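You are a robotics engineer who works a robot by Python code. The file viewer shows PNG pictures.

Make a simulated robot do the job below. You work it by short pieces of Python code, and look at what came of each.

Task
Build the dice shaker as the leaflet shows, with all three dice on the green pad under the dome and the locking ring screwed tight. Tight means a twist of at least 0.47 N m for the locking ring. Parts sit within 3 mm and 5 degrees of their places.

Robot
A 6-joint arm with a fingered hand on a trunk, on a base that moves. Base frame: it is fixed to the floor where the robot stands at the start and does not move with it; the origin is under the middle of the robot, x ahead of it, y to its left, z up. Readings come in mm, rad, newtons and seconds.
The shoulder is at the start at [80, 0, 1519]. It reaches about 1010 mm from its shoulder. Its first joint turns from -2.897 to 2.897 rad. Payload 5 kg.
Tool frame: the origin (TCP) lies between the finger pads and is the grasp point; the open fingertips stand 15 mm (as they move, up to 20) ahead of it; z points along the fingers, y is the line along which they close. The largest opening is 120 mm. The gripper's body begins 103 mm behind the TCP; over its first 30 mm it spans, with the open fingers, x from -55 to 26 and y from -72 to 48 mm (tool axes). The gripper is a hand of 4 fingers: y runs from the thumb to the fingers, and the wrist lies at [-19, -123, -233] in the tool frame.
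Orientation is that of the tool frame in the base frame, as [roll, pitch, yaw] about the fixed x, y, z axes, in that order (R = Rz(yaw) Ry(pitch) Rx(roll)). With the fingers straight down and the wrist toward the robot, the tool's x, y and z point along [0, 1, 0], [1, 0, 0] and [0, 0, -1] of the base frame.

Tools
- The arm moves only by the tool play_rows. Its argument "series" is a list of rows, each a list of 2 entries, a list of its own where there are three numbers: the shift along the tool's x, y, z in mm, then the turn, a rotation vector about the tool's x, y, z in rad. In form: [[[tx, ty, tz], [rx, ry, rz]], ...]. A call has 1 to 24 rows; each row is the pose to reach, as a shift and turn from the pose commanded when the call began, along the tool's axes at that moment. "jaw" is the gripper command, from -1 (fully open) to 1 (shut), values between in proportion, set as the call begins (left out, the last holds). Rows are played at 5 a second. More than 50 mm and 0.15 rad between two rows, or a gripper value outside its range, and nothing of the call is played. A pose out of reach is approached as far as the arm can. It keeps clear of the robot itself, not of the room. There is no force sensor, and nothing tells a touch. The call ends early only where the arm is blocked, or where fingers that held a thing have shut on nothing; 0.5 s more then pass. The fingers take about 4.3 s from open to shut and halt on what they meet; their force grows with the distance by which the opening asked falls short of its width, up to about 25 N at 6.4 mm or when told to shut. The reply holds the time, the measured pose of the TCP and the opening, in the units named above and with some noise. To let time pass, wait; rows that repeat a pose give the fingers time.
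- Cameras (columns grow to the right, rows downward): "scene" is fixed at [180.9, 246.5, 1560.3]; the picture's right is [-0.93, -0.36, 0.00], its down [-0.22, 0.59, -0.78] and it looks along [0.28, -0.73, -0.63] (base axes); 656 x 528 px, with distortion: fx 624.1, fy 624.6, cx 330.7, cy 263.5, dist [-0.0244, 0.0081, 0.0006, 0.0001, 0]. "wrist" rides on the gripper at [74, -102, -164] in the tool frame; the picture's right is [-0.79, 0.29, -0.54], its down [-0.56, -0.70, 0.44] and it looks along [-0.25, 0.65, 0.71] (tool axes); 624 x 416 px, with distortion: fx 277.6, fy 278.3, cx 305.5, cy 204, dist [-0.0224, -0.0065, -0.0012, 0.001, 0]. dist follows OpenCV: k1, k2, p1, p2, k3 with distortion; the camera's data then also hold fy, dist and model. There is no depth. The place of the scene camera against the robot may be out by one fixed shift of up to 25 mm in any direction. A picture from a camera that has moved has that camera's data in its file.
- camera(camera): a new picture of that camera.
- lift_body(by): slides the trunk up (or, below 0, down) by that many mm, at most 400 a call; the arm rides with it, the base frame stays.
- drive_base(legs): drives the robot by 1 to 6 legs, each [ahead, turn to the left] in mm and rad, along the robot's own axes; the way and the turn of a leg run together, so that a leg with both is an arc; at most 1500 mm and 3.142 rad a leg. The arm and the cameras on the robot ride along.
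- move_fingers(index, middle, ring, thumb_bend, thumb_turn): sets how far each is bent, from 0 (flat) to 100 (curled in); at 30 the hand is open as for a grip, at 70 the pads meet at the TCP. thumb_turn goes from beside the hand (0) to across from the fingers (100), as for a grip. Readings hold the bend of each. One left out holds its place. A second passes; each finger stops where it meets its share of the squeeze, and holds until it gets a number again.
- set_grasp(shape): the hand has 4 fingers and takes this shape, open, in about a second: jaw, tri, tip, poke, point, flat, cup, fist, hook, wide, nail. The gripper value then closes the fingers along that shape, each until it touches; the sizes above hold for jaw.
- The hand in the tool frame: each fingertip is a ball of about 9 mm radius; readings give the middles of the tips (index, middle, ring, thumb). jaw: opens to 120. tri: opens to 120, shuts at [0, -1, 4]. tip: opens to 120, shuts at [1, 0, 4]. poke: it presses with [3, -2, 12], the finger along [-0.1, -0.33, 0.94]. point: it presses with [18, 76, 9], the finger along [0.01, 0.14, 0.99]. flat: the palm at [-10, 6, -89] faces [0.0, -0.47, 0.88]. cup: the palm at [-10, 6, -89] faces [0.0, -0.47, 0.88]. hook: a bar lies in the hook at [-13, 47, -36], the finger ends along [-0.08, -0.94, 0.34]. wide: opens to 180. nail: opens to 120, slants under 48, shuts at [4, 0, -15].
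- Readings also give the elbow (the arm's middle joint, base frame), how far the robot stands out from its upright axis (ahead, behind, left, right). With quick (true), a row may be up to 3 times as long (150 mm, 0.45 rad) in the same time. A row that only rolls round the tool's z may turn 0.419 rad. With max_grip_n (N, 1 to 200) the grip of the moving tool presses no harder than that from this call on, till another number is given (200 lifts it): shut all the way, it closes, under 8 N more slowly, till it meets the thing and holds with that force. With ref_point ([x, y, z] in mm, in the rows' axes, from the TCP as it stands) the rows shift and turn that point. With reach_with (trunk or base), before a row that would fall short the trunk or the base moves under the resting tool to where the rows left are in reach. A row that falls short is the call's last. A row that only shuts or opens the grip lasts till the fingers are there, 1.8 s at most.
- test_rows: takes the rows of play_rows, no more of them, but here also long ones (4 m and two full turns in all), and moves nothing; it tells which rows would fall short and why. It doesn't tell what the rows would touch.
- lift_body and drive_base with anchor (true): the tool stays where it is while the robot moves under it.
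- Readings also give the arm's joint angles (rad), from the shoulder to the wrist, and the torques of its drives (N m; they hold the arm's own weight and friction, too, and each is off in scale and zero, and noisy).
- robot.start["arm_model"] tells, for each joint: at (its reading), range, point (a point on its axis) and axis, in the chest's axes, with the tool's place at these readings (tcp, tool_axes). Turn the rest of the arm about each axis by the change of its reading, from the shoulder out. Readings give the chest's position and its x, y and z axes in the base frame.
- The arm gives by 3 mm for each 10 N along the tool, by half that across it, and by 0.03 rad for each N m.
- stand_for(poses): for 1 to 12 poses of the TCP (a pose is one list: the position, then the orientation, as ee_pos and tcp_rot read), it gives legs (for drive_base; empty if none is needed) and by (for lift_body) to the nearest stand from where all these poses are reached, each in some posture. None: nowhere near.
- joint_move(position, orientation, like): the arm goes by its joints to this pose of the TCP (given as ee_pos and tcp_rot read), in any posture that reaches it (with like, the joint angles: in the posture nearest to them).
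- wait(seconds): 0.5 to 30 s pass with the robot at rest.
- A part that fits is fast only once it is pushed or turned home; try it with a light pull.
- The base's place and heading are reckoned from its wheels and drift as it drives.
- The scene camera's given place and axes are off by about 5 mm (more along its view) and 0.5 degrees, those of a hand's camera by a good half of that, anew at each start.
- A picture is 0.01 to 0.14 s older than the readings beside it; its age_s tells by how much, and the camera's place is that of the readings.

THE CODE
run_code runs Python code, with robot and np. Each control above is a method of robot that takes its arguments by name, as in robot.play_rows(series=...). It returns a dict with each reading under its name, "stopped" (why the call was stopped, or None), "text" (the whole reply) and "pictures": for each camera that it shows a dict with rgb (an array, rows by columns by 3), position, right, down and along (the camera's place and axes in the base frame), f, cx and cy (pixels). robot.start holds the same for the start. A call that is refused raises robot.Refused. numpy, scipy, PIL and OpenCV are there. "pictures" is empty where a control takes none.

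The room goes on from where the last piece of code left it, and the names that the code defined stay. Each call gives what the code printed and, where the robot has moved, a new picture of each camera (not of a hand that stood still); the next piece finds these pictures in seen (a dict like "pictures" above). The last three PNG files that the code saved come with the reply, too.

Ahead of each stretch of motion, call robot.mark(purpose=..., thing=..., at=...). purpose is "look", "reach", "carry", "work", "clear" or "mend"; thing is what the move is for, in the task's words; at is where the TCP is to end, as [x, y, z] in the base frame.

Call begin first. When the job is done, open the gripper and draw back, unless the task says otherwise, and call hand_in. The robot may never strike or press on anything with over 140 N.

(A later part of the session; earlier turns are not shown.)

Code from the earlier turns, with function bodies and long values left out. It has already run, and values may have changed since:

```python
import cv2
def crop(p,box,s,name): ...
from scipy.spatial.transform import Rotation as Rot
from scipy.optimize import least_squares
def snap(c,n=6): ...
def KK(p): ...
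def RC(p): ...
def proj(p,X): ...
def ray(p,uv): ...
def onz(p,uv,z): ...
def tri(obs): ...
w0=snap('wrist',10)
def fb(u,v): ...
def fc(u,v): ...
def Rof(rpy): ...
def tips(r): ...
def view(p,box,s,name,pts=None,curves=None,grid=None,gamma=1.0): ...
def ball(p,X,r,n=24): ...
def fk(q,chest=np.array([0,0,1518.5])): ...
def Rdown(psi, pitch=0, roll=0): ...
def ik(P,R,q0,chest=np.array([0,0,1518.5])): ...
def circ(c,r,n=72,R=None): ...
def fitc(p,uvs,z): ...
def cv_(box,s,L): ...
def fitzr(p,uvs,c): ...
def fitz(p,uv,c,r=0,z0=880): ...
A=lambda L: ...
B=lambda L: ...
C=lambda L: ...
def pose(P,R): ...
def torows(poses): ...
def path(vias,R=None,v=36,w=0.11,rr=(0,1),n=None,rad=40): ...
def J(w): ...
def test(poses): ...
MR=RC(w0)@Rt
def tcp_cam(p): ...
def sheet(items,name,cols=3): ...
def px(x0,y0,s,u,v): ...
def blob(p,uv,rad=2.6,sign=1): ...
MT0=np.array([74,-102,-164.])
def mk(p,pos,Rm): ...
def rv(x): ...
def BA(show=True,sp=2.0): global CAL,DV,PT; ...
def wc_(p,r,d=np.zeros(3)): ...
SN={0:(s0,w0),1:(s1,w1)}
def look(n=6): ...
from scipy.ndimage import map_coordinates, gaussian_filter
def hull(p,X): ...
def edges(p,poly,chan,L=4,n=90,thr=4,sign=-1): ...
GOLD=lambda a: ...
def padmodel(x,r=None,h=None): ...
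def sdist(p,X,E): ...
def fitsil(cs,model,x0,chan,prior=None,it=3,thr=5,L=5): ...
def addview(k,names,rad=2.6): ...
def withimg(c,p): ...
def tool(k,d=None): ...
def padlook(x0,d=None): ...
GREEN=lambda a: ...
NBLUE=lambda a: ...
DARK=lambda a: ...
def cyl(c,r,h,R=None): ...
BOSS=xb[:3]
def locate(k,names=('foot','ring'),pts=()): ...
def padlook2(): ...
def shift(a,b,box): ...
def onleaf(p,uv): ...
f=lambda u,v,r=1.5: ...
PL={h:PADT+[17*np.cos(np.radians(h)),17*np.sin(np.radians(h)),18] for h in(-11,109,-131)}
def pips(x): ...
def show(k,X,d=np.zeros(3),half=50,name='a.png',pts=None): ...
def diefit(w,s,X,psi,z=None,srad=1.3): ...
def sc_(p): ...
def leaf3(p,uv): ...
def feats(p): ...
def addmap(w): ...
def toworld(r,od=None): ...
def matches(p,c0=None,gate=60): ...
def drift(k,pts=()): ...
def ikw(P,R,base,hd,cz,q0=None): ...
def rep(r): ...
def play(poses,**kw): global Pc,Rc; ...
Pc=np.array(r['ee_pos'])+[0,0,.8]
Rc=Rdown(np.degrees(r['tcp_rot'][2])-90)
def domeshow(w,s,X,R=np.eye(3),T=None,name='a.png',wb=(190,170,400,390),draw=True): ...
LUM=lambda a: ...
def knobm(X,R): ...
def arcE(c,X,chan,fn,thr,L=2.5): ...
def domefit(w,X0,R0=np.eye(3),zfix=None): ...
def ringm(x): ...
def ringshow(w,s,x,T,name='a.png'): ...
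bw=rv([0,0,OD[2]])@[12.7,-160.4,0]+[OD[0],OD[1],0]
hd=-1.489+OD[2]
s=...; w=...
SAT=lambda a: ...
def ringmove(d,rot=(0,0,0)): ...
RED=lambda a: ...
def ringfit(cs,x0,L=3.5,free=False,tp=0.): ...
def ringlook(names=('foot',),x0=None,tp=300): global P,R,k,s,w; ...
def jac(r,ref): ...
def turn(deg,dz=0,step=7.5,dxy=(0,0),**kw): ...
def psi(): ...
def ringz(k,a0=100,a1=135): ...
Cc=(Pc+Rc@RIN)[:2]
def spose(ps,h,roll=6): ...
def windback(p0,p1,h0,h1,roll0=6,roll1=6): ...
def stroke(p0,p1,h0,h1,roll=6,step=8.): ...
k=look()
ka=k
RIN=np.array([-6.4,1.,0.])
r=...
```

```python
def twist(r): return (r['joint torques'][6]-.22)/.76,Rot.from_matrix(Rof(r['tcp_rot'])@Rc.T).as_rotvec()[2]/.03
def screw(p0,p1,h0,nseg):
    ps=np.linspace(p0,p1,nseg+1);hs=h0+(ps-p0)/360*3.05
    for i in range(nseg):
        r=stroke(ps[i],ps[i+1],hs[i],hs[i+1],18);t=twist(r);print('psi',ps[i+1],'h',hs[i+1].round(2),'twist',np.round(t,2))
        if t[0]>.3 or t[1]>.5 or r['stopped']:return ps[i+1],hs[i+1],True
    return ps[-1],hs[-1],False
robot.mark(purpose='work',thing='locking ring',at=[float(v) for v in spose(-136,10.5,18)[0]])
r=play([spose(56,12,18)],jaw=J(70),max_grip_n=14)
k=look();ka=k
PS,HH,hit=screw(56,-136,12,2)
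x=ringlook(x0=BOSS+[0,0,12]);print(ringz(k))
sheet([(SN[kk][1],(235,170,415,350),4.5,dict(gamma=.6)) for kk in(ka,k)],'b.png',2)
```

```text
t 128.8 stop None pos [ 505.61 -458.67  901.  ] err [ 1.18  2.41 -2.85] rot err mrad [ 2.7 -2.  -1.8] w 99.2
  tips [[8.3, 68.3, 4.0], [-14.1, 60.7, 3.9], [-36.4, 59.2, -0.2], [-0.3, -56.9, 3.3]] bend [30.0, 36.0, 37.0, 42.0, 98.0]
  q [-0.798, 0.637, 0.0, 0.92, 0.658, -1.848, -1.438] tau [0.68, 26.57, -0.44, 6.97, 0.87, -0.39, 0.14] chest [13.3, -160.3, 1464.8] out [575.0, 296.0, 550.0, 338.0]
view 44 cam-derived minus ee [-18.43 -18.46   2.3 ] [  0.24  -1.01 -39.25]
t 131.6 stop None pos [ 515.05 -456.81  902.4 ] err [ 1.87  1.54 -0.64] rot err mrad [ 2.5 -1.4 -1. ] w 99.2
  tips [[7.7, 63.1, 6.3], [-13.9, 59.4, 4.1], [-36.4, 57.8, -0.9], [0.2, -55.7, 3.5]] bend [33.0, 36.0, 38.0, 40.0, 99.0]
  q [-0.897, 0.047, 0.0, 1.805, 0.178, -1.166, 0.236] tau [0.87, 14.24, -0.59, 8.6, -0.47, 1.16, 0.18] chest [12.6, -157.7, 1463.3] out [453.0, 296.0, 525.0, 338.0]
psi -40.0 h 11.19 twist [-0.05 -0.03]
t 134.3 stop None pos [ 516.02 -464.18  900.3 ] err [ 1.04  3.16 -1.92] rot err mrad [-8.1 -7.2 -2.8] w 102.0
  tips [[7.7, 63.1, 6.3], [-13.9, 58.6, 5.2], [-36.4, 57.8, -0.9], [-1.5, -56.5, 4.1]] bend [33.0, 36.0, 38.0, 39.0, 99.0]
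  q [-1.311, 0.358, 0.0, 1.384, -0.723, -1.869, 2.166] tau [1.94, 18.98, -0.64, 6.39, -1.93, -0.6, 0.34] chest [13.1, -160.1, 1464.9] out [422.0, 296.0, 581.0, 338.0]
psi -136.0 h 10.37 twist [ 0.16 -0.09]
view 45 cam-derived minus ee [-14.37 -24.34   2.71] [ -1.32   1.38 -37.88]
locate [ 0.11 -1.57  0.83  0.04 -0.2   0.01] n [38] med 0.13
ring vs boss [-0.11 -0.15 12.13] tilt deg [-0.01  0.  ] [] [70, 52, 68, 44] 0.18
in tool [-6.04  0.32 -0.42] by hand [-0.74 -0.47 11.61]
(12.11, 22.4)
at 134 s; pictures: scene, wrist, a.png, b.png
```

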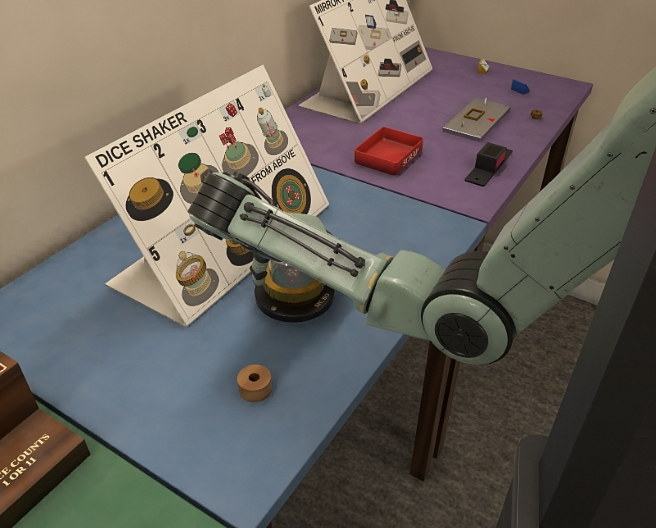

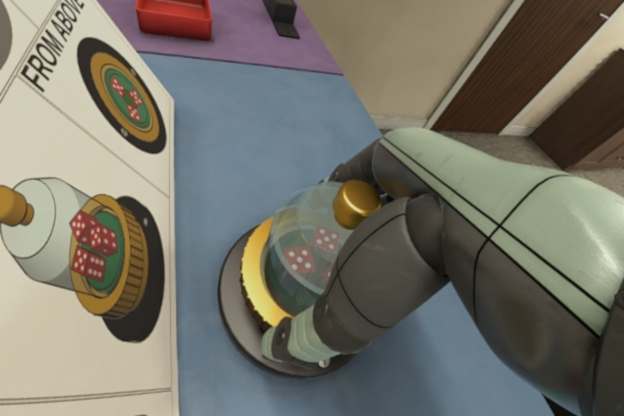

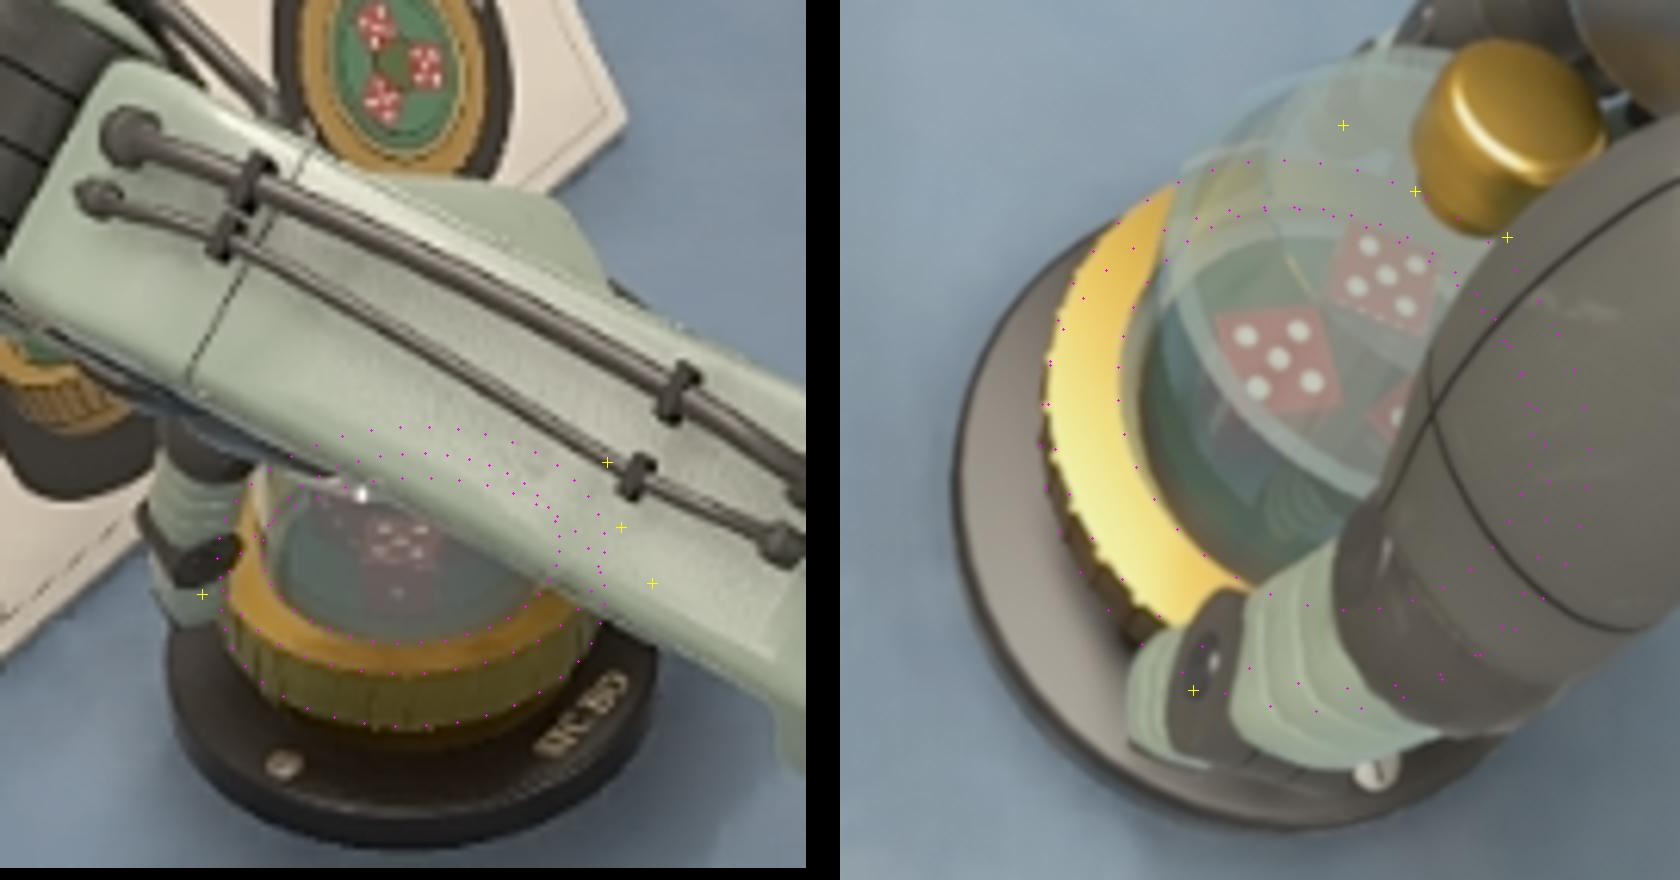

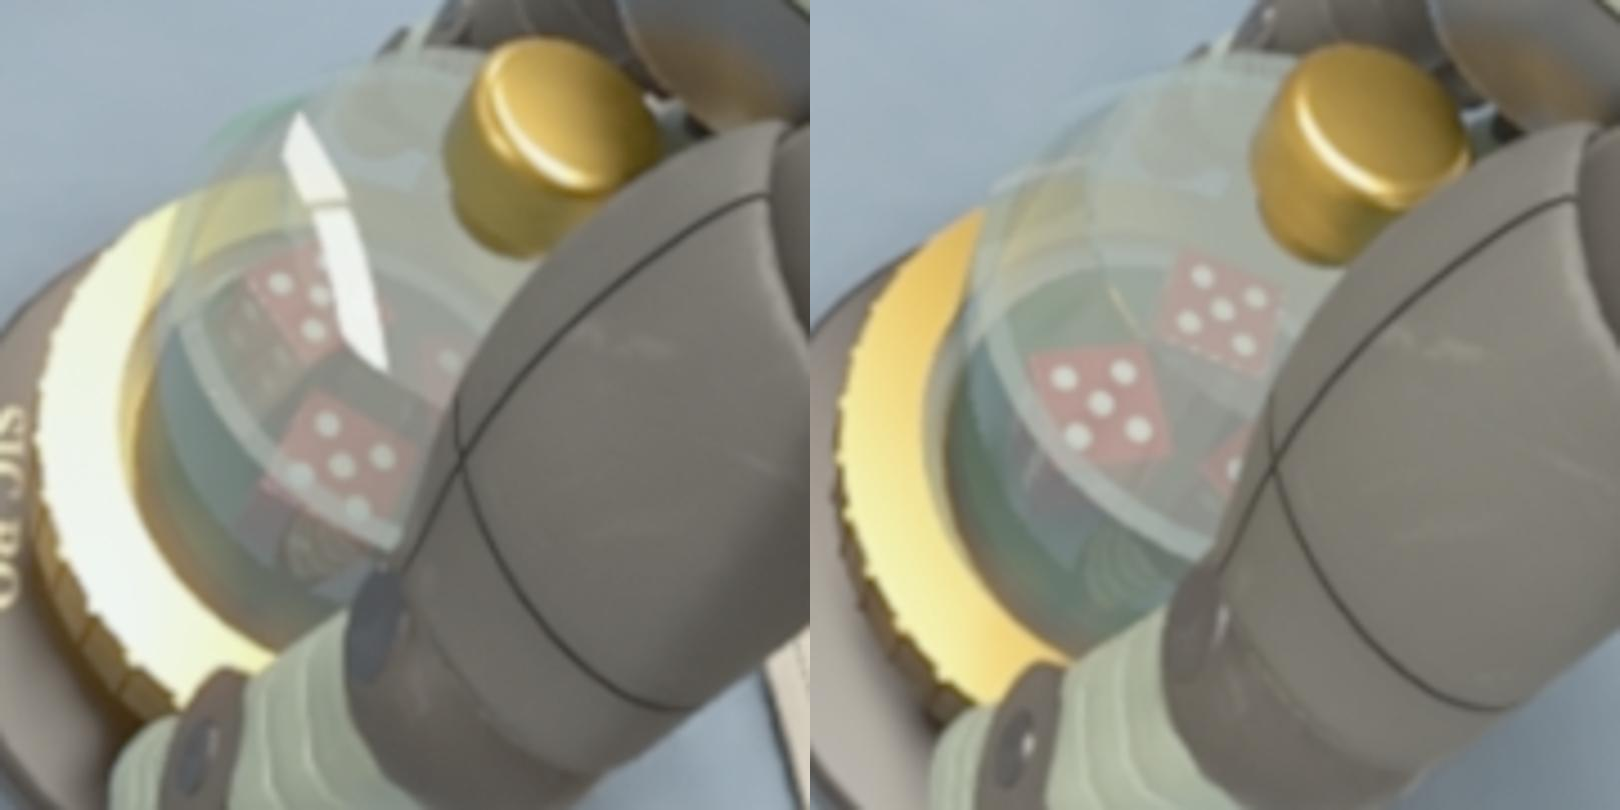

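```python
for kk in(43,44,45):
    w_,P_,R_=locate(kk,('foot',));cs=[w_]+([sc_(SN[kk][0])] if kk<45 else [])
    kn=fitsil(cs,lambda x:knobm(np.r_[x,BOSS[2]-1],np.eye(3)),BOSS[:2],SAT,thr=8,L=5);print(kk,'dome off',kn-BOSS[:2])
diefit(w_,None,PL[-11],-11,z=915.4);diefit(w_,None,PL[-131],-41,z=915.4)
def toolcam(kk):
    w_,P_,R_=locate(kk,('foot',));c=sc_(SN[kk][0]);return mk(c,R_.T@(c['position']-P_),RC(c)@R_)
TC={kk:toolcam(kk) for kk in(37,38,41,44)}
sheet([(SN[kk][0],(232,200,342,312),7,dict(gamma=.55)) for kk in(37,38,41,44)],'a.png',2)
```

```text
locate [-0.09 -0.66  1.59 -0.07 -0.04  0.05] n [25] med 0.13
fit [511.8, -462.403] n [41, 90] med 0.43
43 dome off [-0.14 -0.81]
locate [-0.04 -0.84  1.61 -0.05  0.04  0.01] n [24] med 0.16
fit [511.639, -463.152] n [39, 90] med 0.4
44 dome off [-0.3  -1.56]
locate [ 0.11 -1.57  0.83  0.04 -0.2   0.01] n [38] med 0.13
fit [509.105, -461.647] n [56] med 0.49
45 dome off [-2.84 -0.05]
die [ 526.08 -465.12  915.4 ] angles [  0.     0.   -15.17] res 0.24
die [ 498.83 -472.46  915.4 ] angles [  0.     0.   -45.01] res 0.13
locate [-0.08  0.09  1.12 -0.19 -0.31  0.03] n [53] med 0.12
locate [ 0.29 -0.67  0.48  0.21 -0.07 -0.03] n [50] med 0.09
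locate [-0.22  0.47  0.79 -0.08  0.11  0.01] n [42] med 0.11
locate [-0.04 -0.84  1.61 -0.05  0.04  0.01] n [24] med 0.16
at 134 s; pictures: a.png
```

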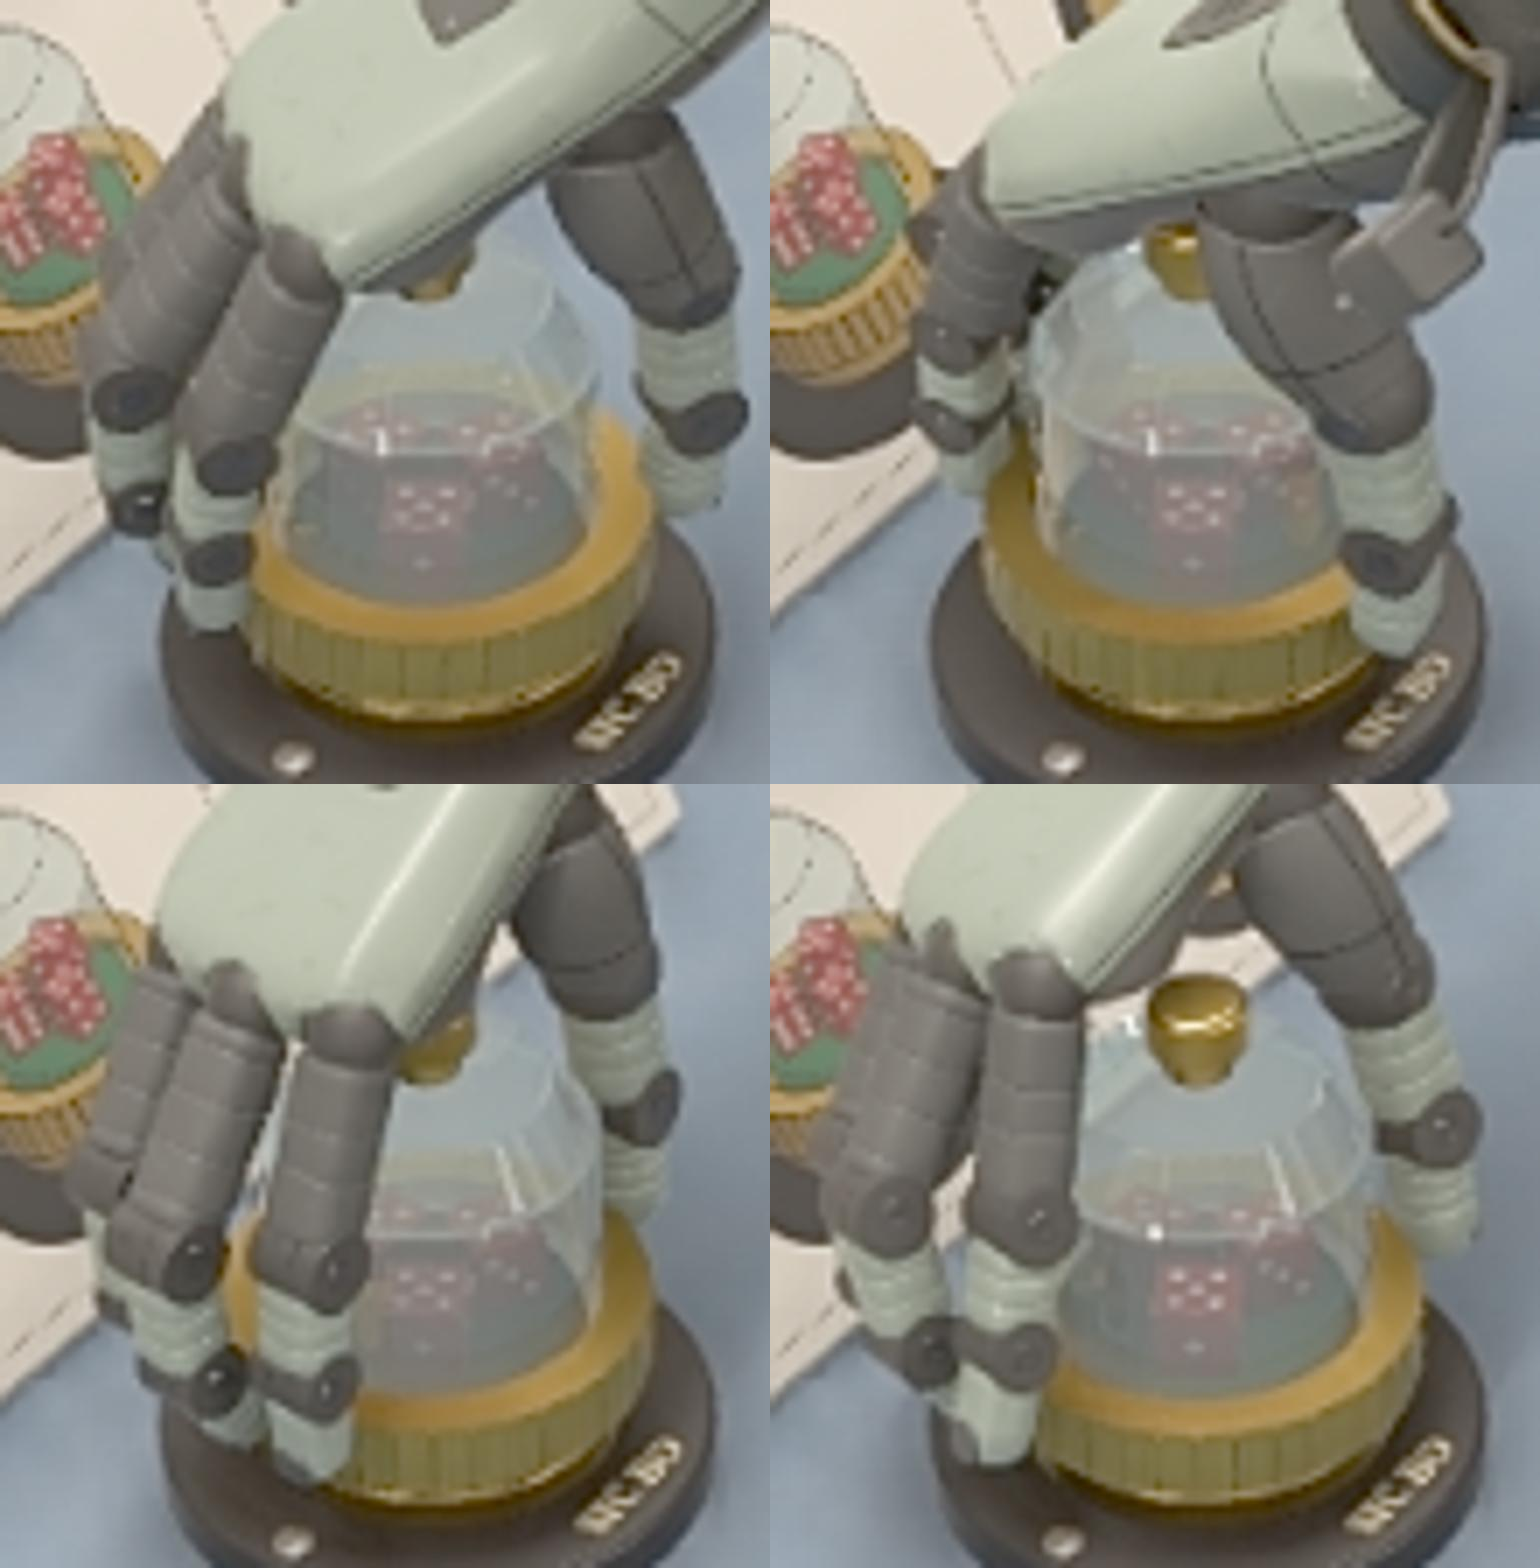

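```python
f=lambda u,v:px(232,200,7,u,v)
w0t=mk(w0,MT0+CAL[6:9],MR@rv(CAL[9:12]/1000).T)
print('idx PIP hub',tri([(TC[37],f(236,466)),(TC[41],f(340,488)),(TC[38],f(190,345))]))
print('idx DIP hub',tri([(TC[37],f(217,564)),(TC[41],f(329,604)),(TC[38],f(185,436))]))
print('idx knuckle',tri([(TC[37],f(298,268)),(TC[41],f(350,261)),(TC[44],f(265,208))]))
print('mid PIP hub',tri([(TC[37],f(133,399)),(TC[41],f(194,481)),(TC[44],f(130,421))]))
print('mid knuckle',tri([(TC[37],f(222,178)),(TC[41],f(230,219))]))
print('thumb IP hub',tri([(TC[37],f(713,421)),(TC[38],f(603,563)),(TC[41],f(655,322)),(TC[44],f(683,343))]))
print('thumb MCP hub',tri([(TC[37],f(698,312)),(TC[38],f(575,432)),(TC[44],f(640,222))]))
print('thenar seam cross',tri([(TC[37],f(693,258)),(TC[38],f(530,375)),(w0t,(338.3,271.8))]))
def capsule(a,b,ra,rb=None,n=8): 
    rb=ra if rb is None else rb
    return [(np.array(a,float)*(1-t)+np.array(b,float)*t,ra*(1-t)+rb*t) for t in np.linspace(0,1,n)]
# thenar outline points: scene views and the wrist view
out={37:[(548,172),(552,205),(570,242),(597,275),(625,297),(684,132),(705,175),(722,222)],38:[(432,208),(432,255),(446,305),(476,355),(515,395)],41:[(517,115),(525,150),(545,190),(637,60),(650,120),(657,160)],44:[(466,80),(477,122),(503,165),(540,203),(597,32),(622,90),(645,150)]}
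rays=[(TC[kk]['position'],ray(TC[kk],f(*q))) for kk in out for q in out[kk]]+[(w0t['position'],ray(w0t,px(235,170,4.5,*q))) for q in[(425,480),(450,410),(490,330),(560,245),(640,180),(720,132)]]
def ell(y):
    Rm=rv([y[3],y[4],0]);S_=np.array([y[5],y[5],y[6]]);o=[]
    for p_,d_ in rays:
        a=Rm.T@(p_-y[:3])/S_;d=Rm.T@d_/S_;d/=np.linalg.norm(d);o.append((np.linalg.norm(np.cross(a,d))-1)*y[5])
    return np.array(o)
o=least_squares(ell,[10,-45,-80,.3,0,17,35],loss='soft_l1');TH=o.x;print('thenar',TH,o.fun)
```

```text
idx PIP hub (array([ 18.02,  52.79, -42.56]), [1.6, 1.2, 0.9])
idx DIP hub (array([ 16.3 ,  58.3 , -12.31]), [1.2, 1.8, 1.8])
idx knuckle (array([ 16.46,  38.44, -94.86]), [0.3, 0.2, 0.1])
mid PIP hub (array([ -3.07,  73.6 , -50.11]), [1.3, 1.3, 1.4])
mid knuckle (array([  -8.55,   49.18, -102.34]), [0.0, 0.0])
thumb IP hub (array([ 13.1 , -59.01, -24.82]), [0.6, 1.0, 1.7, 1.8])
thumb MCP hub (array([ 14.81, -53.52, -59.92]), [0.9, 1.3, 2.0])
thenar seam cross (array([ 24.62, -48.81, -84.43]), [0.8, 1.1, 0.5])
thenar [ 11.17 -39.59 -92.61   0.38  -0.16  16.69  35.15] [ 0.62  1.07  0.57  0.02 -0.13  0.41 -0.62  0.19 -0.54 -0.2   0.25  0.09 -0.13 -3.37 -2.16 -0.36  0.33 -0.88  0.83 -0.32  0.56  0.61  0.71  0.66
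 -0.9   1.02 -0.85 -0.59  0.06  0.17 -0.09 -0.16]
at 134 s; pictures: none, as the robot has not moved
```

```python
def onx(c,uv,x):
    d=ray(c,uv);return c['position']+d*(x-c['position'][0])/d[0]
print('PIP open',onx(TC[44],f(262,433),18),'closed',onx(TC[41],f(340,488),18),onx(TC[37],f(236,466),18))
for a,b in((37,38),(38,39),(39,40),(40,41),(41,42),(42,43),(43,44)): print(a,b,'front die shift',shift(SN[a][0],SN[b][0],(285,267,301,283)))
for kk in(37,38,39,42,43,44,45): print(kk,'glint',np.round(blob(SN[kk][0],(286.3,262.5),2.5),2))
for kk in(38,39,42):
    w_=locate(kk,('foot',))[0];diefit(w_,None,PL[109 if kk==38 else -11],19 if kk==38 else -11,z=915.4)
out={44:[(330,208),(365,198),(395,175),(415,145)],38:[(280,262),(330,250),(375,235)],37:[(380,290),(420,282),(455,255)],41:[(440,240),(470,215),(482,180)]}
rays2=[(TC[kk]['position'],ray(TC[kk],f(*q))) for kk in out for q in out[kk]]+[(w0t['position'],ray(w0t,q)) for q in[(372,163),(374,178),(380.6,189.5),(392.8,198.8)]]
RP=np.array([[1,0,0],[0,.882,.471],[0,-.471,.882]]).T
def ell2(y):
    o=[]
    for p_,d_ in rays2:
        a=RP.T@(p_-y[:3])/y[3:];d=RP.T@d_/y[3:];d/=np.linalg.norm(d);o.append((np.linalg.norm(np.cross(a,d))-1)*14)
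    return np.r_[o,(y-[-10,22,-93,38,18,10])*.05]
o=least_squares(ell2,[-10,22,-93,38,18,10],loss='soft_l1');BU=o.x;print('bulge',BU,o.fun[:-6])
U=np.random.RandomState(0).randn(1500,3);U/=np.linalg.norm(U,axis=1)[:,None]
PROF=np.array([(38.5,0),(38.5,58),(27,75.5),(8,75.5),(8,84),(11.6,85),(11.6,95.2),(10.3,96.5),(0,96.5),(0,0)],np.float32)
from matplotlib.path import Path as MP
```

```text
PIP open [ 18.    51.89 -45.96] closed [ 18.    51.88 -43.37] [ 18.    54.34 -42.38]
37 38 front die shift [ 0.02 -0.05]
38 39 front die shift [-0.08 -0.01]
39 40 front die shift [0.23 0.09]
40 41 front die shift [-0.1  -0.08]
41 42 front die shift [-0.06  0.06]
42 43 front die shift [0.06 0.04]
43 44 front die shift [ 0.21 -0.06]
37 glint [286.12 262.79]
38 glint [286.15 262.81]
39 glint [286.14 262.8 ]
42 glint [286.   262.65]
43 glint [286.18 263.52]
44 glint [286.55 263.6 ]
45 glint [285.83 264.29]
locate [ 0.29 -0.67  0.48  0.21 -0.07 -0.03] n [50] med 0.09
die [ 507.39 -445.46  915.4 ] angles [ 0.    0.   19.52] res 6.07
locate [-1.34 -0.17 -0.76 -0.3  -0.02  0.01] n [46] med 0.1
die [ 525.66 -465.62  915.4 ] angles [  0.     0.   -10.38] res 4.14
locate [-0.75  0.12 -0.39 -0.05 -0.2  -0.02] n [46] med 0.13
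die [ 526.05 -465.06  915.4 ] angles [  0.     0.   -13.25] res 1.13
bulge [ -14.29   17.9  -107.68   49.68   21.02   27.01] [-0.35 -0.54 -0.44  0.45  1.31  0.34  0.23  0.74 -0.13 -0.05 -0.34 -0.69 -0.57  0.05  0.57  0.41 -0.81]
Traceback (most recent call last):
  File "code64", line 20, in <module>
    from matplotlib.path import Path as MP
ModuleNotFoundError: No module named 'matplotlib'
at 134 s; pictures: none, as the robot has not moved
```

```python
gr_,gz_=np.arange(0,130,.5),np.arange(-20,190,.5)
poly=np.vstack([PROF[:-2],PROF[:-2][::-1]*[-1,1]]).astype(np.float32)
SD=np.array([[-cv2.pointPolygonTest(poly,(float(a),float(b)),True) for a in gr_] for b in gz_])
def clear(xa,ya,h,roll,pitch=0):
    Rn=Rdown(0,pitch,roll)
    def sd(X):
        Y=(np.atleast_2d(X)-[xa,ya,0])@Rn.T;return map_coordinates(SD,[(Y[:,2]+h+20)*2,np.hypot(Y[:,0],Y[:,1])*2],order=1,mode='nearest')
    tp=[];hs=[]
    for x_,z_,sg in((7.8,4.7,1),(-14,5,1),(-35.7,0,1),(0,3.3,-1)):
        ys=sg*np.arange(35,80,.25);Y=(np.c_[x_+0*ys,ys,z_+0*ys]-[xa,ya,0])@Rn.T;i=np.argmin(np.abs(np.hypot(Y[:,0],Y[:,1])-58.8));tp.append(ys[i]);hs.append(Y[i,2]+h)
    di=(tp[0]-58.7)*.3;dt=(tp[3]+55)
    ci=min(sd(p_)[0]-r_ for p_,r_ in capsule([15,38.4,-95],[10,52.8+di,-42.6],11.5,n=16))
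    ct=min(sd(p_)[0]-r_ for p_,r_ in capsule([4,-53.5+.3*dt,-60],[2,-59+.7*dt,-25],13,11))
    cth=sd(TH[:3]+[0,.15*dt,0]+(U*[TH[5],TH[5],TH[6]])@rv([TH[3],TH[4],0]).T).min()
    cb=sd(BU[:3]+(U*BU[3:])@RP.T).min()
    gx,gy=np.meshgrid(np.arange(-50,27,1.),np.arange(-20,30,1.));cp=sd(np.c_[gx.ravel(),gy.ravel(),-89+.534*(gy.ravel()-6)]).min()
    return np.array([ci,ct,cth,cb,cp]),np.array(tp),np.array(hs)
for n_,a in[('37',(-6.4,2.8,17,-2.9)),('39',(-6.2,1.6,15.2,-2.9)),('41',(-6.8,2,14.8,6)),('42',(-6.8,1.4,13.3,6)),('44',(-6.6,2.4,13,18)),('45',(-6,.3,11.6,18))]:print(n_,*clear(*a))
res=[]
for roll in(-30,-20,0,6,12,18,24,30,36,42):
    best=None
    for xa in(-18,-14,-10,-6,-2,2,6):
        for ya in(-8,-6,-4,-2,0):
            for pitch in(-2,0,2):
                c,tp,hs=clear(xa,ya,9,roll,pitch);h=9+(9.3-1-hs[3]);c,tp,hs=clear(xa,ya,h,roll,pitch)
                sc=(c-[2.5,0,0,0,0]).min()
                if best is None or sc>best[0]:best=(round(sc,1),xa,ya,pitch,round(h,1),c,tp,hs)
    print(roll,*best)
```

```text
37 [ 3.54  9.81 16.98  2.58  5.13] [ 60.    61.    53.75 -55.75] [11.59 12.39 18.48 13.38]
39 [ 3.86  8.9  15.15  1.    4.1 ] [ 58.75  59.75  52.5  -57.  ] [ 9.8  10.6  16.69 11.59]
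41 [ 2.08  8.2  14.    0.79  3.78] [ 58.75  60.5   53.25 -56.25] [11.65  9.07 11.78 12.23]
42 [ 2.1   7.54 12.68 -0.23  2.76] [ 58.25  59.75  52.75 -57.  ] [10.15  7.57 10.28 10.73]
44 [ 0.35  8.05 13.07  4.37  4.56] [ 59.25  61.    54.25 -56.  ] [12.98  5.96  4.01 11.9 ]
45 [ 1.39  6.5  10.8   4.17  4.37] [ 57.25  58.75  51.75 -58.  ] [11.39  4.37  2.42 10.32]
-30 17.4 -18 -4 -2 21.9 [20.42 17.39 26.34 19.77 18.73] [ 50.75  54.75  53.   -61.5 ] [ 6.58 17.34 32.47  8.3 ]
-20 12.4 -18 -8 -2 19.4 [19.25 13.43 21.22 12.42 14.54] [ 45.75  50.5   48.75 -65.  ] [ 7.95 15.28 27.34  8.3 ]
0 3.3 6 -8 -2 13.6 [6.53 3.26 6.76 3.66 6.17] [ 50.75  47.25  35.   -66.75] [11.   10.58 15.15  8.3 ]
6 3.7 6 -8 -2 14.2 [6.55 3.73 7.15 6.12 7.02] [ 50.75  47.25  35.   -66.75] [11.8   9.1  11.38  8.3 ]
12 4.4 6 -8 -2 14.8 [6.88 4.5  8.15 8.87 8.4 ] [ 50.75  47.5   35.   -66.75] [12.56  7.63  7.58  8.3 ]
18 4.9 6 -8 -2 15.2 [ 7.42  5.59  9.84 13.28 10.35] [ 50.5   47.75  35.   -66.75] [13.27  6.16  3.78  8.3 ]
24 5.8 6 -8 -2 15.6 [ 8.31  7.01 11.82 18.6  13.92] [ 50.5   48.25  36.25 -66.75] [13.93  4.72  0.08  8.3 ]
30 7.4 6 -8 0 14.2 [10.53  7.42 11.98 22.08 19.86] [ 50.75  49.    38.5  -66.75] [10.99 -0.17 -6.69  8.3 ]
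36 9.7 6 -8 0 14.5 [12.22  9.75 13.75 25.47 22.66] [ 50.75  49.25  40.25 -66.75] [ 11.75  -1.3  -10.01   8.3 ]
42 11.3 6 -8 0 14.8 [13.75 11.73 15.23 28.24 25.28] [ 50.75  49.75  42.   -66.75] [ 12.48  -2.33 -13.14   8.3 ]
at 134 s; pictures: none, as the robot has not moved
```

```python
RIN=np.array([-5.5,-3.2,0.]);Cc=Cc+[.6,.6]
robot.mark(purpose='clear',thing='locking ring',at=[float(v) for v in spose(-136,12,18)[0]])
Pn,Rn=spose(-136,12,18)
r=play([(Pc+[0,0,.5],Rc),(Pc+[0,0,1],Rc),((Pc+Pn)/2,Rc),(Pn,Rn)],jaw=-1)
if r['grip_width']>108:
    r=windback(-136,56,12.5,11,18,18)
    x=ringlook(x0=BOSS+[0,0,12]);print(ringz(k))
    kn=fitsil([w,s],lambda x:knobm(np.r_[x,BOSS[2]-1],np.eye(3)),BOSS[:2],SAT,thr=8,L=5);print('dome off',kn-BOSS[:2])
    print('front die',shift(SN[37][0],SN[k][0],(285,267,301,283)))
```

```text
t 136.5 stop None pos [ 513.58 -465.67  901.9 ] err [ 1.61  3.37 -1.67] rot err mrad [-3.8 -3.1 -2.8] w 116.0
  tips [[7.6, 68.2, 3.6], [-14.4, 69.3, 5.5], [-36.7, 68.4, 0.8], [1.1, -70.3, 0.0]] bend [31.0, 30.0, 30.0, 6.0, 97.0]
  q [-1.307, 0.351, 0.0, 1.396, -0.721, -1.874, 2.155] tau [1.64, 19.24, -0.64, 6.48, -1.92, -0.61, 0.2] chest [13.0, -158.8, 1464.9] out [426.0, 296.0, 577.0, 338.0]
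t 141.8 stop None pos [ 509.4  -458.22  901.2 ] err [ 1.31 -0.75 -1.37] rot err mrad [-1.7 -8.7 -5.8] w 116.0
  tips [[7.6, 68.2, 3.6], [-14.4, 69.1, 5.0], [-36.7, 68.4, 0.8], [-0.9, -74.8, -0.6]] bend [31.0, 30.0, 30.0, 14.0, 97.0]
  q [-0.805, 0.632, 0.0, 0.929, 0.66, -1.84, -1.433] tau [-1.02, 27.05, -0.48, 6.99, 1.28, -0.19, 0.22] chest [12.2, -161.0, 1463.8] out [571.0, 296.0, 554.0, 338.0]
view 46 cam-derived minus ee [-18.28 -15.74   2.49] [ -0.03  -1.86 -35.84]
locate [-0.34  2.11 -0.36  0.37  0.36 -0.01] n [27] med 0.16
ring vs boss [-0.37  0.17 12.29] tilt deg [0.   0.01] [] [82, 57, 76, 19] 0.18
in tool [-5.16 -2.97 -0.52] by hand [-0.36 -0.11 11.7 ]
(11.94, 22.35)
fit [514.112, -462.006] n [32, 90] med 0.54
dome off [ 2.17 -0.41]
front die [-0.27  0.06]
at 142 s; pictures: scene, wrist, a.png
```

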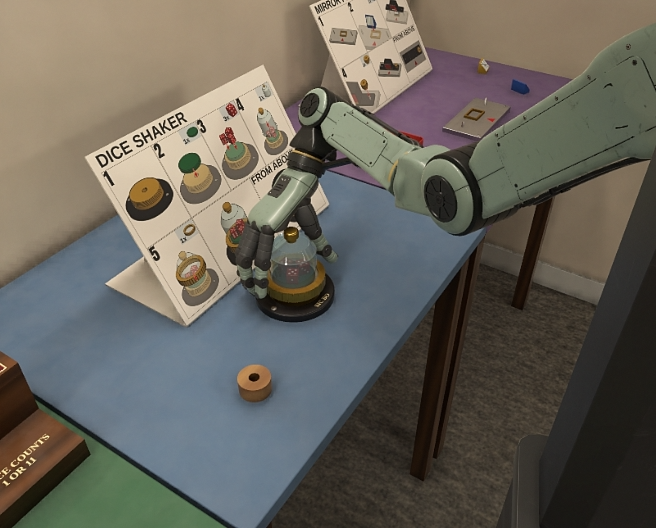

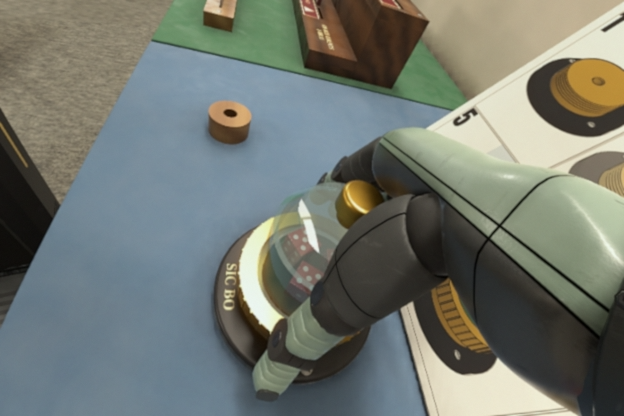

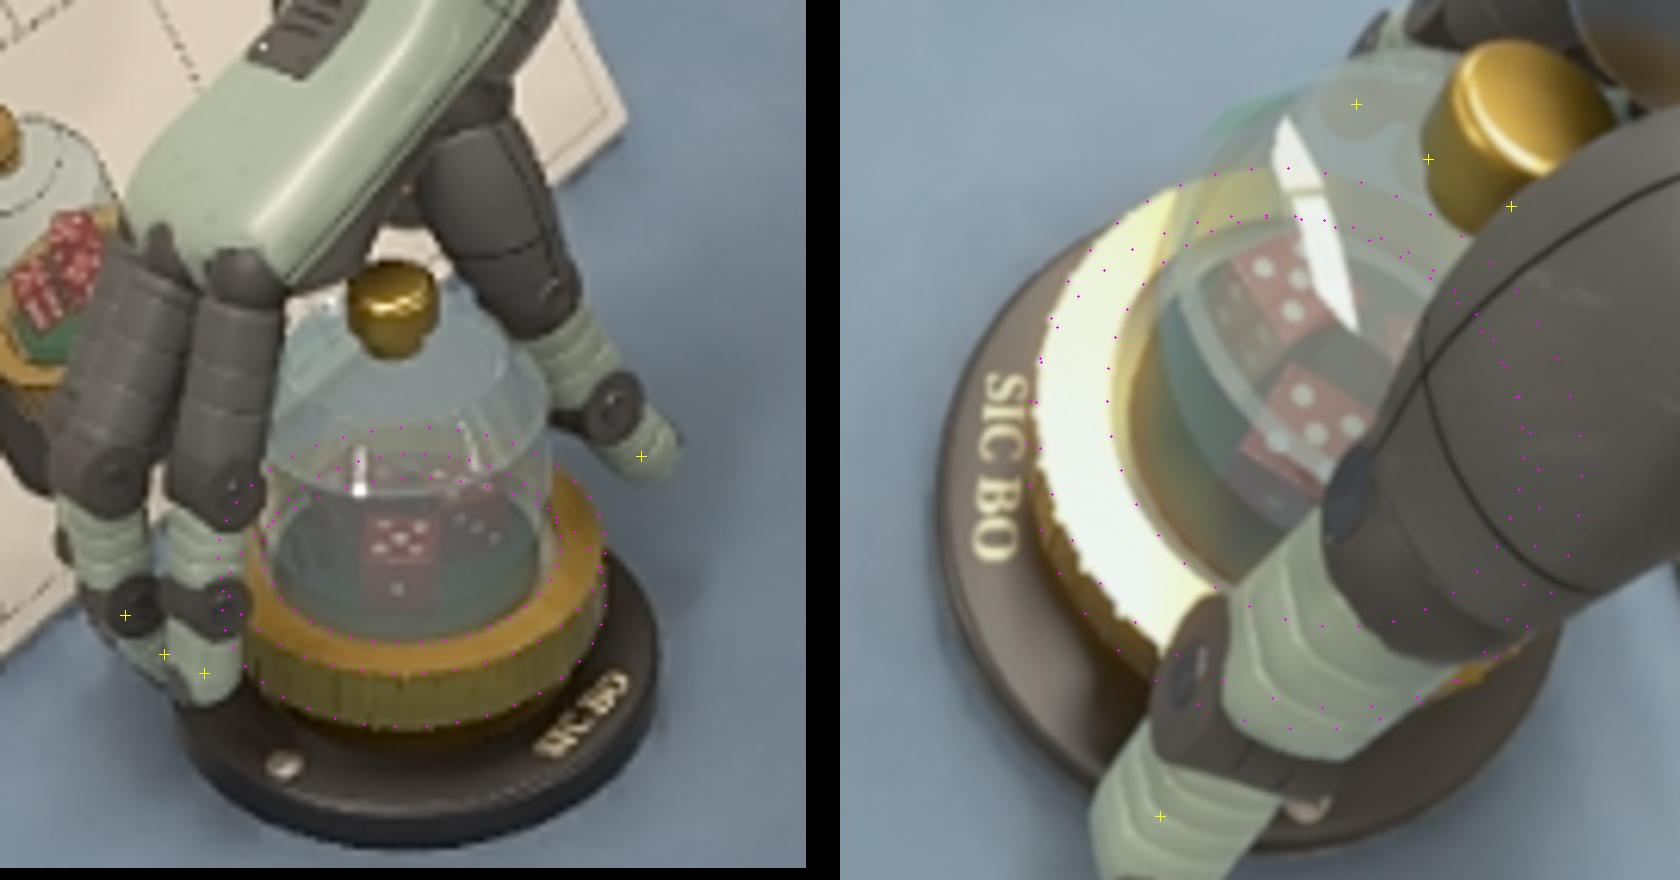

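```python
def clear(xa,ya,h,roll,pitch=0):
    Rn=Rdown(0,pitch,roll)
    def sd(X):
        Y=(np.atleast_2d(X)-[xa,ya,0])@Rn.T;return map_coordinates(SD,[(Y[:,2]+h+20)*2,np.hypot(Y[:,0],Y[:,1])*2],order=1,mode='nearest')
    tp=[];hs=[]
    for x_,z_,sg in((7.8,4.7,1),(-14,5,1),(-35.7,0,1),(0,3.3,-1)):
        ys=sg*np.arange(35,80,.25);Y=(np.c_[x_+0*ys,ys,z_+0*ys]-[xa,ya,0])@Rn.T;i=np.argmin(np.abs(np.hypot(Y[:,0],Y[:,1])-58.8));tp.append(ys[i]);hs.append(Y[i,2]+h)
    ci=min(sd(p_)[0]-r_ for p_,r_ in capsule([15,38.4,-95],[10,52.8,-42.6],14,n=16))
    ct=min(sd(p_)[0]-r_ for p_,r_ in capsule([4,-53.5,-60],[2,-59,-25],14,12))
    cb=sd(BU[:3]+(U*BU[3:])@RP.T).min()
    gx,gy=np.meshgrid(np.arange(-50,27,1.),np.arange(-20,30,1.));cp=sd(np.c_[gx.ravel(),gy.ravel(),-89+.534*(gy.ravel()-6)]).min()
    return np.array([ci,ct,cb,cp]),np.array(tp),np.array(hs)-9.3
for a in[(-5.2,-3,11.7,18),(-5,-1.5,9,18),(-3,-1.5,9,24),(0,-1.5,9.5,24),(-2,-2,9.5,28),(1,-2,10,28),(0,-2,9.5,32),(-8,-2,11,6),(-8,-4,11,0),(-8,-5,11.5,-6),(-6,-5,11.5,-12),(-4,-5,11.5,-16),(-4,-5,11.5,-20)]:print(a,*clear(*a))
for kk in(43,46):
    w_=locate(kk,('foot',))[0];diefit(w_,None,PL[-131],-41,z=915.4)
sheet([(SN[kk][1],(240,170,470,410),2.4,dict(gamma=.55)) for kk in(43,45,46)],'a.png',3)
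```

```text
(-5.2, -3, 11.7, 18) [2.43 1.18 5.71 6.01] [ 54.25  55.5   48.25 -61.5 ] [ 1.95 -5.07 -7.03  0.87]
(-5, -1.5, 9, 18) [0.2  2.2  3.19 3.04] [ 55.75  57.    49.5  -60.  ] [-0.81 -7.84 -9.79 -1.89]
(-3, -1.5, 9, 24) [0.56 3.48 9.19 5.47] [ 56.    56.75  49.25 -60.25] [ -0.2   -9.34 -13.6   -2.09]
(0, -1.5, 9.5, 24) [ 0.89  4.18 10.79  6.3 ] [ 56.5   56.25  47.5  -60.25] [ -0.92 -10.06 -14.32  -2.81]
(-2, -2, 9.5, 28) [ 1.78  4.26 14.31  9.27] [ 55.75  56.25  48.75 -60.75] [  0.65  -9.85 -15.62  -1.77]
(1, -2, 10, 28) [ 2.25  5.17 15.62 10.88] [ 56.25  55.75  47.   -60.75] [ -0.26 -10.76 -16.53  -2.68]
(0, -2, 9.5, 32) [ 2.88  6.15 16.74 14.99] [ 56.    56.    48.5  -60.75] [  0.35 -11.46 -18.72  -2.6 ]
(-8, -2, 11, 6) [ 2.61  2.   -1.25  2.35] [ 54.5   56.5   50.   -60.25] [-1.32 -3.9  -1.2  -0.75]
(-8, -4, 11, 0) [ 5.64  0.73 -1.45  2.97] [ 52.75  54.5   47.75 -62.25] [-3.  -3.3  1.7 -1.6]
(-8, -5, 11.5, -6) [ 8.04  0.97 -0.5   4.19] [ 51.75  53.5   47.   -63.25] [-4.13 -2.15  5.1  -1.92]
(-6, -5, 11.5, -12) [9.07 1.86 0.9  5.15] [ 52.5   53.25  46.   -63.5 ] [-5.27 -1.03  8.37 -2.28]
(-4, -5, 11.5, -16) [9.63 2.34 1.83 6.16] [ 53.    52.75  45.25 -63.75] [-5.57  0.15 10.94 -2.07]
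(-4, -5, 11.5, -20) [11.19  3.63  3.61  7.48] [ 53.    52.75  45.75 -63.75] [-6.25  0.92 13.04 -2.27]
locate [-0.09 -0.66  1.59 -0.07 -0.04  0.05] n [25] med 0.13
die [ 501.58 -472.37  915.4 ] angles [  0.     0.   -43.04] res 0.49
locate [-0.34  2.11 -0.36  0.37  0.36 -0.01] n [27] med 0.16
die [ 501.35 -472.48  915.4 ] angles [  0.     0.   -45.72] res 1.97
at 142 s; pictures: a.png
```

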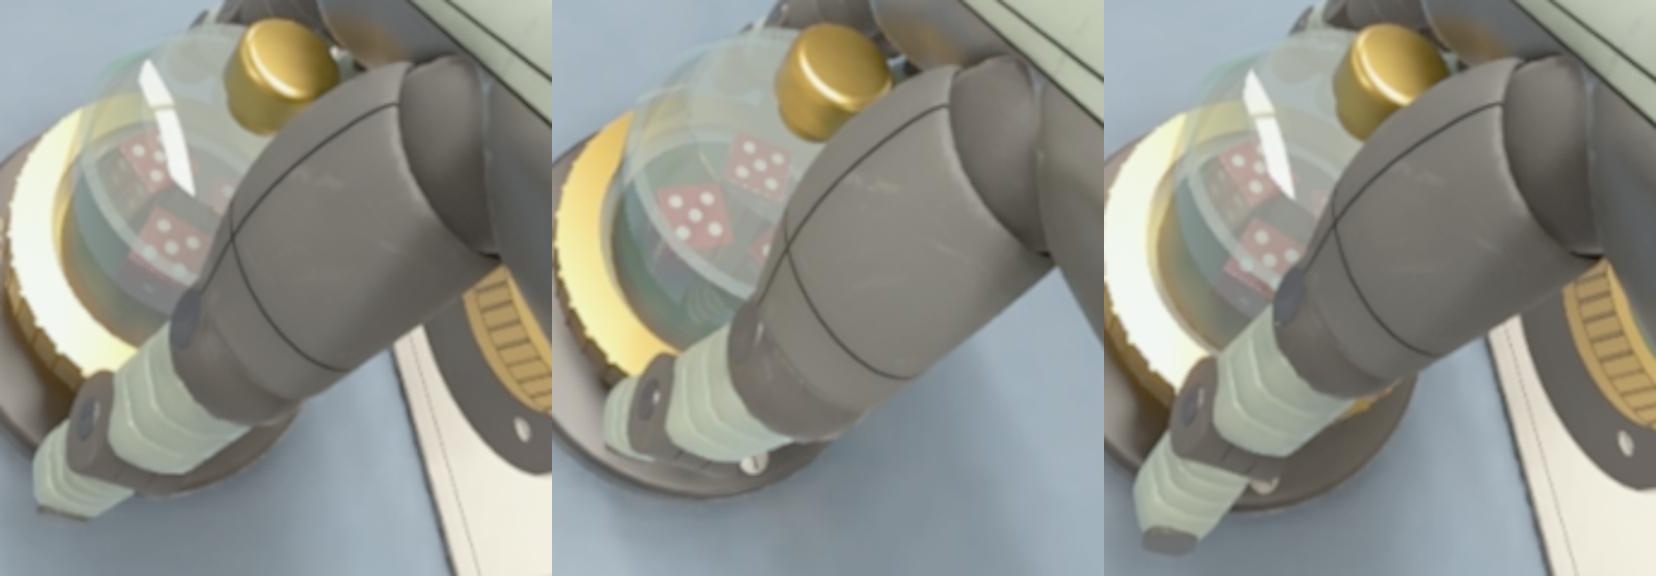

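```python
RIN=np.array([1.,-2.7,0.]);RL=28
for ps in(56,0,-60,-136):print(ps,ikw(*spose(ps,12,RL),bw,hd,1464.5))
Pn,Rn=spose(56,11.8,RL)
robot.mark(purpose='reach',thing='locking ring',at=[float(v) for v in Pn])
r=play(path([Pn],Rn,n=3))
if r['bend'][3]<24: r=rep(robot.move_fingers(thumb_bend=30))
x=ringlook(x0=BOSS+[0,0,12]);print(ringz(k))
def domeoff(both=True):
    kn=fitsil([w,s] if both else [w],lambda x:knobm(np.r_[x,BOSS[2]-1],np.eye(3)),BOSS[:2],SAT,thr=8,L=5);print('dome off',kn-BOSS[:2])
domeoff()
```

```text
56 (array([-0.8 ,  0.92,  0.  ,  0.3 ,  0.63, -1.72, -1.53]), np.float64(2.6951289759093965e-13))
0 (array([-0.68,  0.32,  0.  ,  1.39,  0.76, -1.5 , -0.58]), np.float64(1.1905135353959283e-11))
-60 (array([-0.92, -0.04,  0.  ,  1.84,  0.04, -1.02,  0.67]), np.float64(4.858497464159658e-13))
-136 (array([-1.35,  0.26,  0.  ,  1.47, -0.8 , -1.79,  2.28]), np.float64(3.356293810784086e-13))
t 143.1 stop None pos [ 513.56 -459.97  899.1 ] err [ 0.68  1.34 -2.1 ] rot err mrad [-0.3 -3.  -3.4] w 116.0
  tips [[7.6, 68.2, 3.6], [-14.4, 69.1, 5.0], [-36.7, 68.4, 0.8], [-0.4, -70.6, 0.8]] bend [31.0, 30.0, 30.0, 20.0, 97.0]
  q [-0.81, 0.949, 0.0, 0.239, 0.625, -1.681, -1.546] tau [-0.42, 29.79, -0.83, 5.63, 1.12, -0.92, 0.14] chest [12.1, -159.4, 1465.0] out [597.0, 296.0, 562.0, 338.0]
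t 144.1 stop None pos [ 513.46 -459.97  899.1 ] err [ 0.58  1.34 -2.1 ] rot err mrad [-0.3 -3.  -3.4] w 123.1
  tips [[7.6, 68.2, 3.6], [-14.4, 69.1, 5.0], [-36.7, 68.4, 0.8], [0.1, -69.2, 1.9]] bend [31.0, 30.0, 30.0, 34.0, 97.0]
  q [-0.81, 0.948, 0.0, 0.241, 0.625, -1.681, -1.545] tau [-0.08, 30.32, -0.43, 5.95, 1.04, -0.9, 0.17] chest [11.9, -159.4, 1465.0] out [597.0, 296.0, 562.0, 338.0]
view 47 cam-derived minus ee [-17.82 -17.4    2.24] [ -1.44   0.31 -37.29]
locate [-0.35  0.51  1.44  0.4   0.4  -0.04] n [30] med 0.24
ring vs boss [-0.1   0.52 12.47] tilt deg [-0.  0.] [] [99, 39, 71, 11] 0.15
in tool [-0.15 -2.04  0.59] by hand [-1.08  0.4  13.53]
(11.92, 22.32)
fit [514.02, -460.169] n [62, 90] med 0.68
dome off [2.08 1.43]
at 144 s; pictures: scene, wrist, a.png
```

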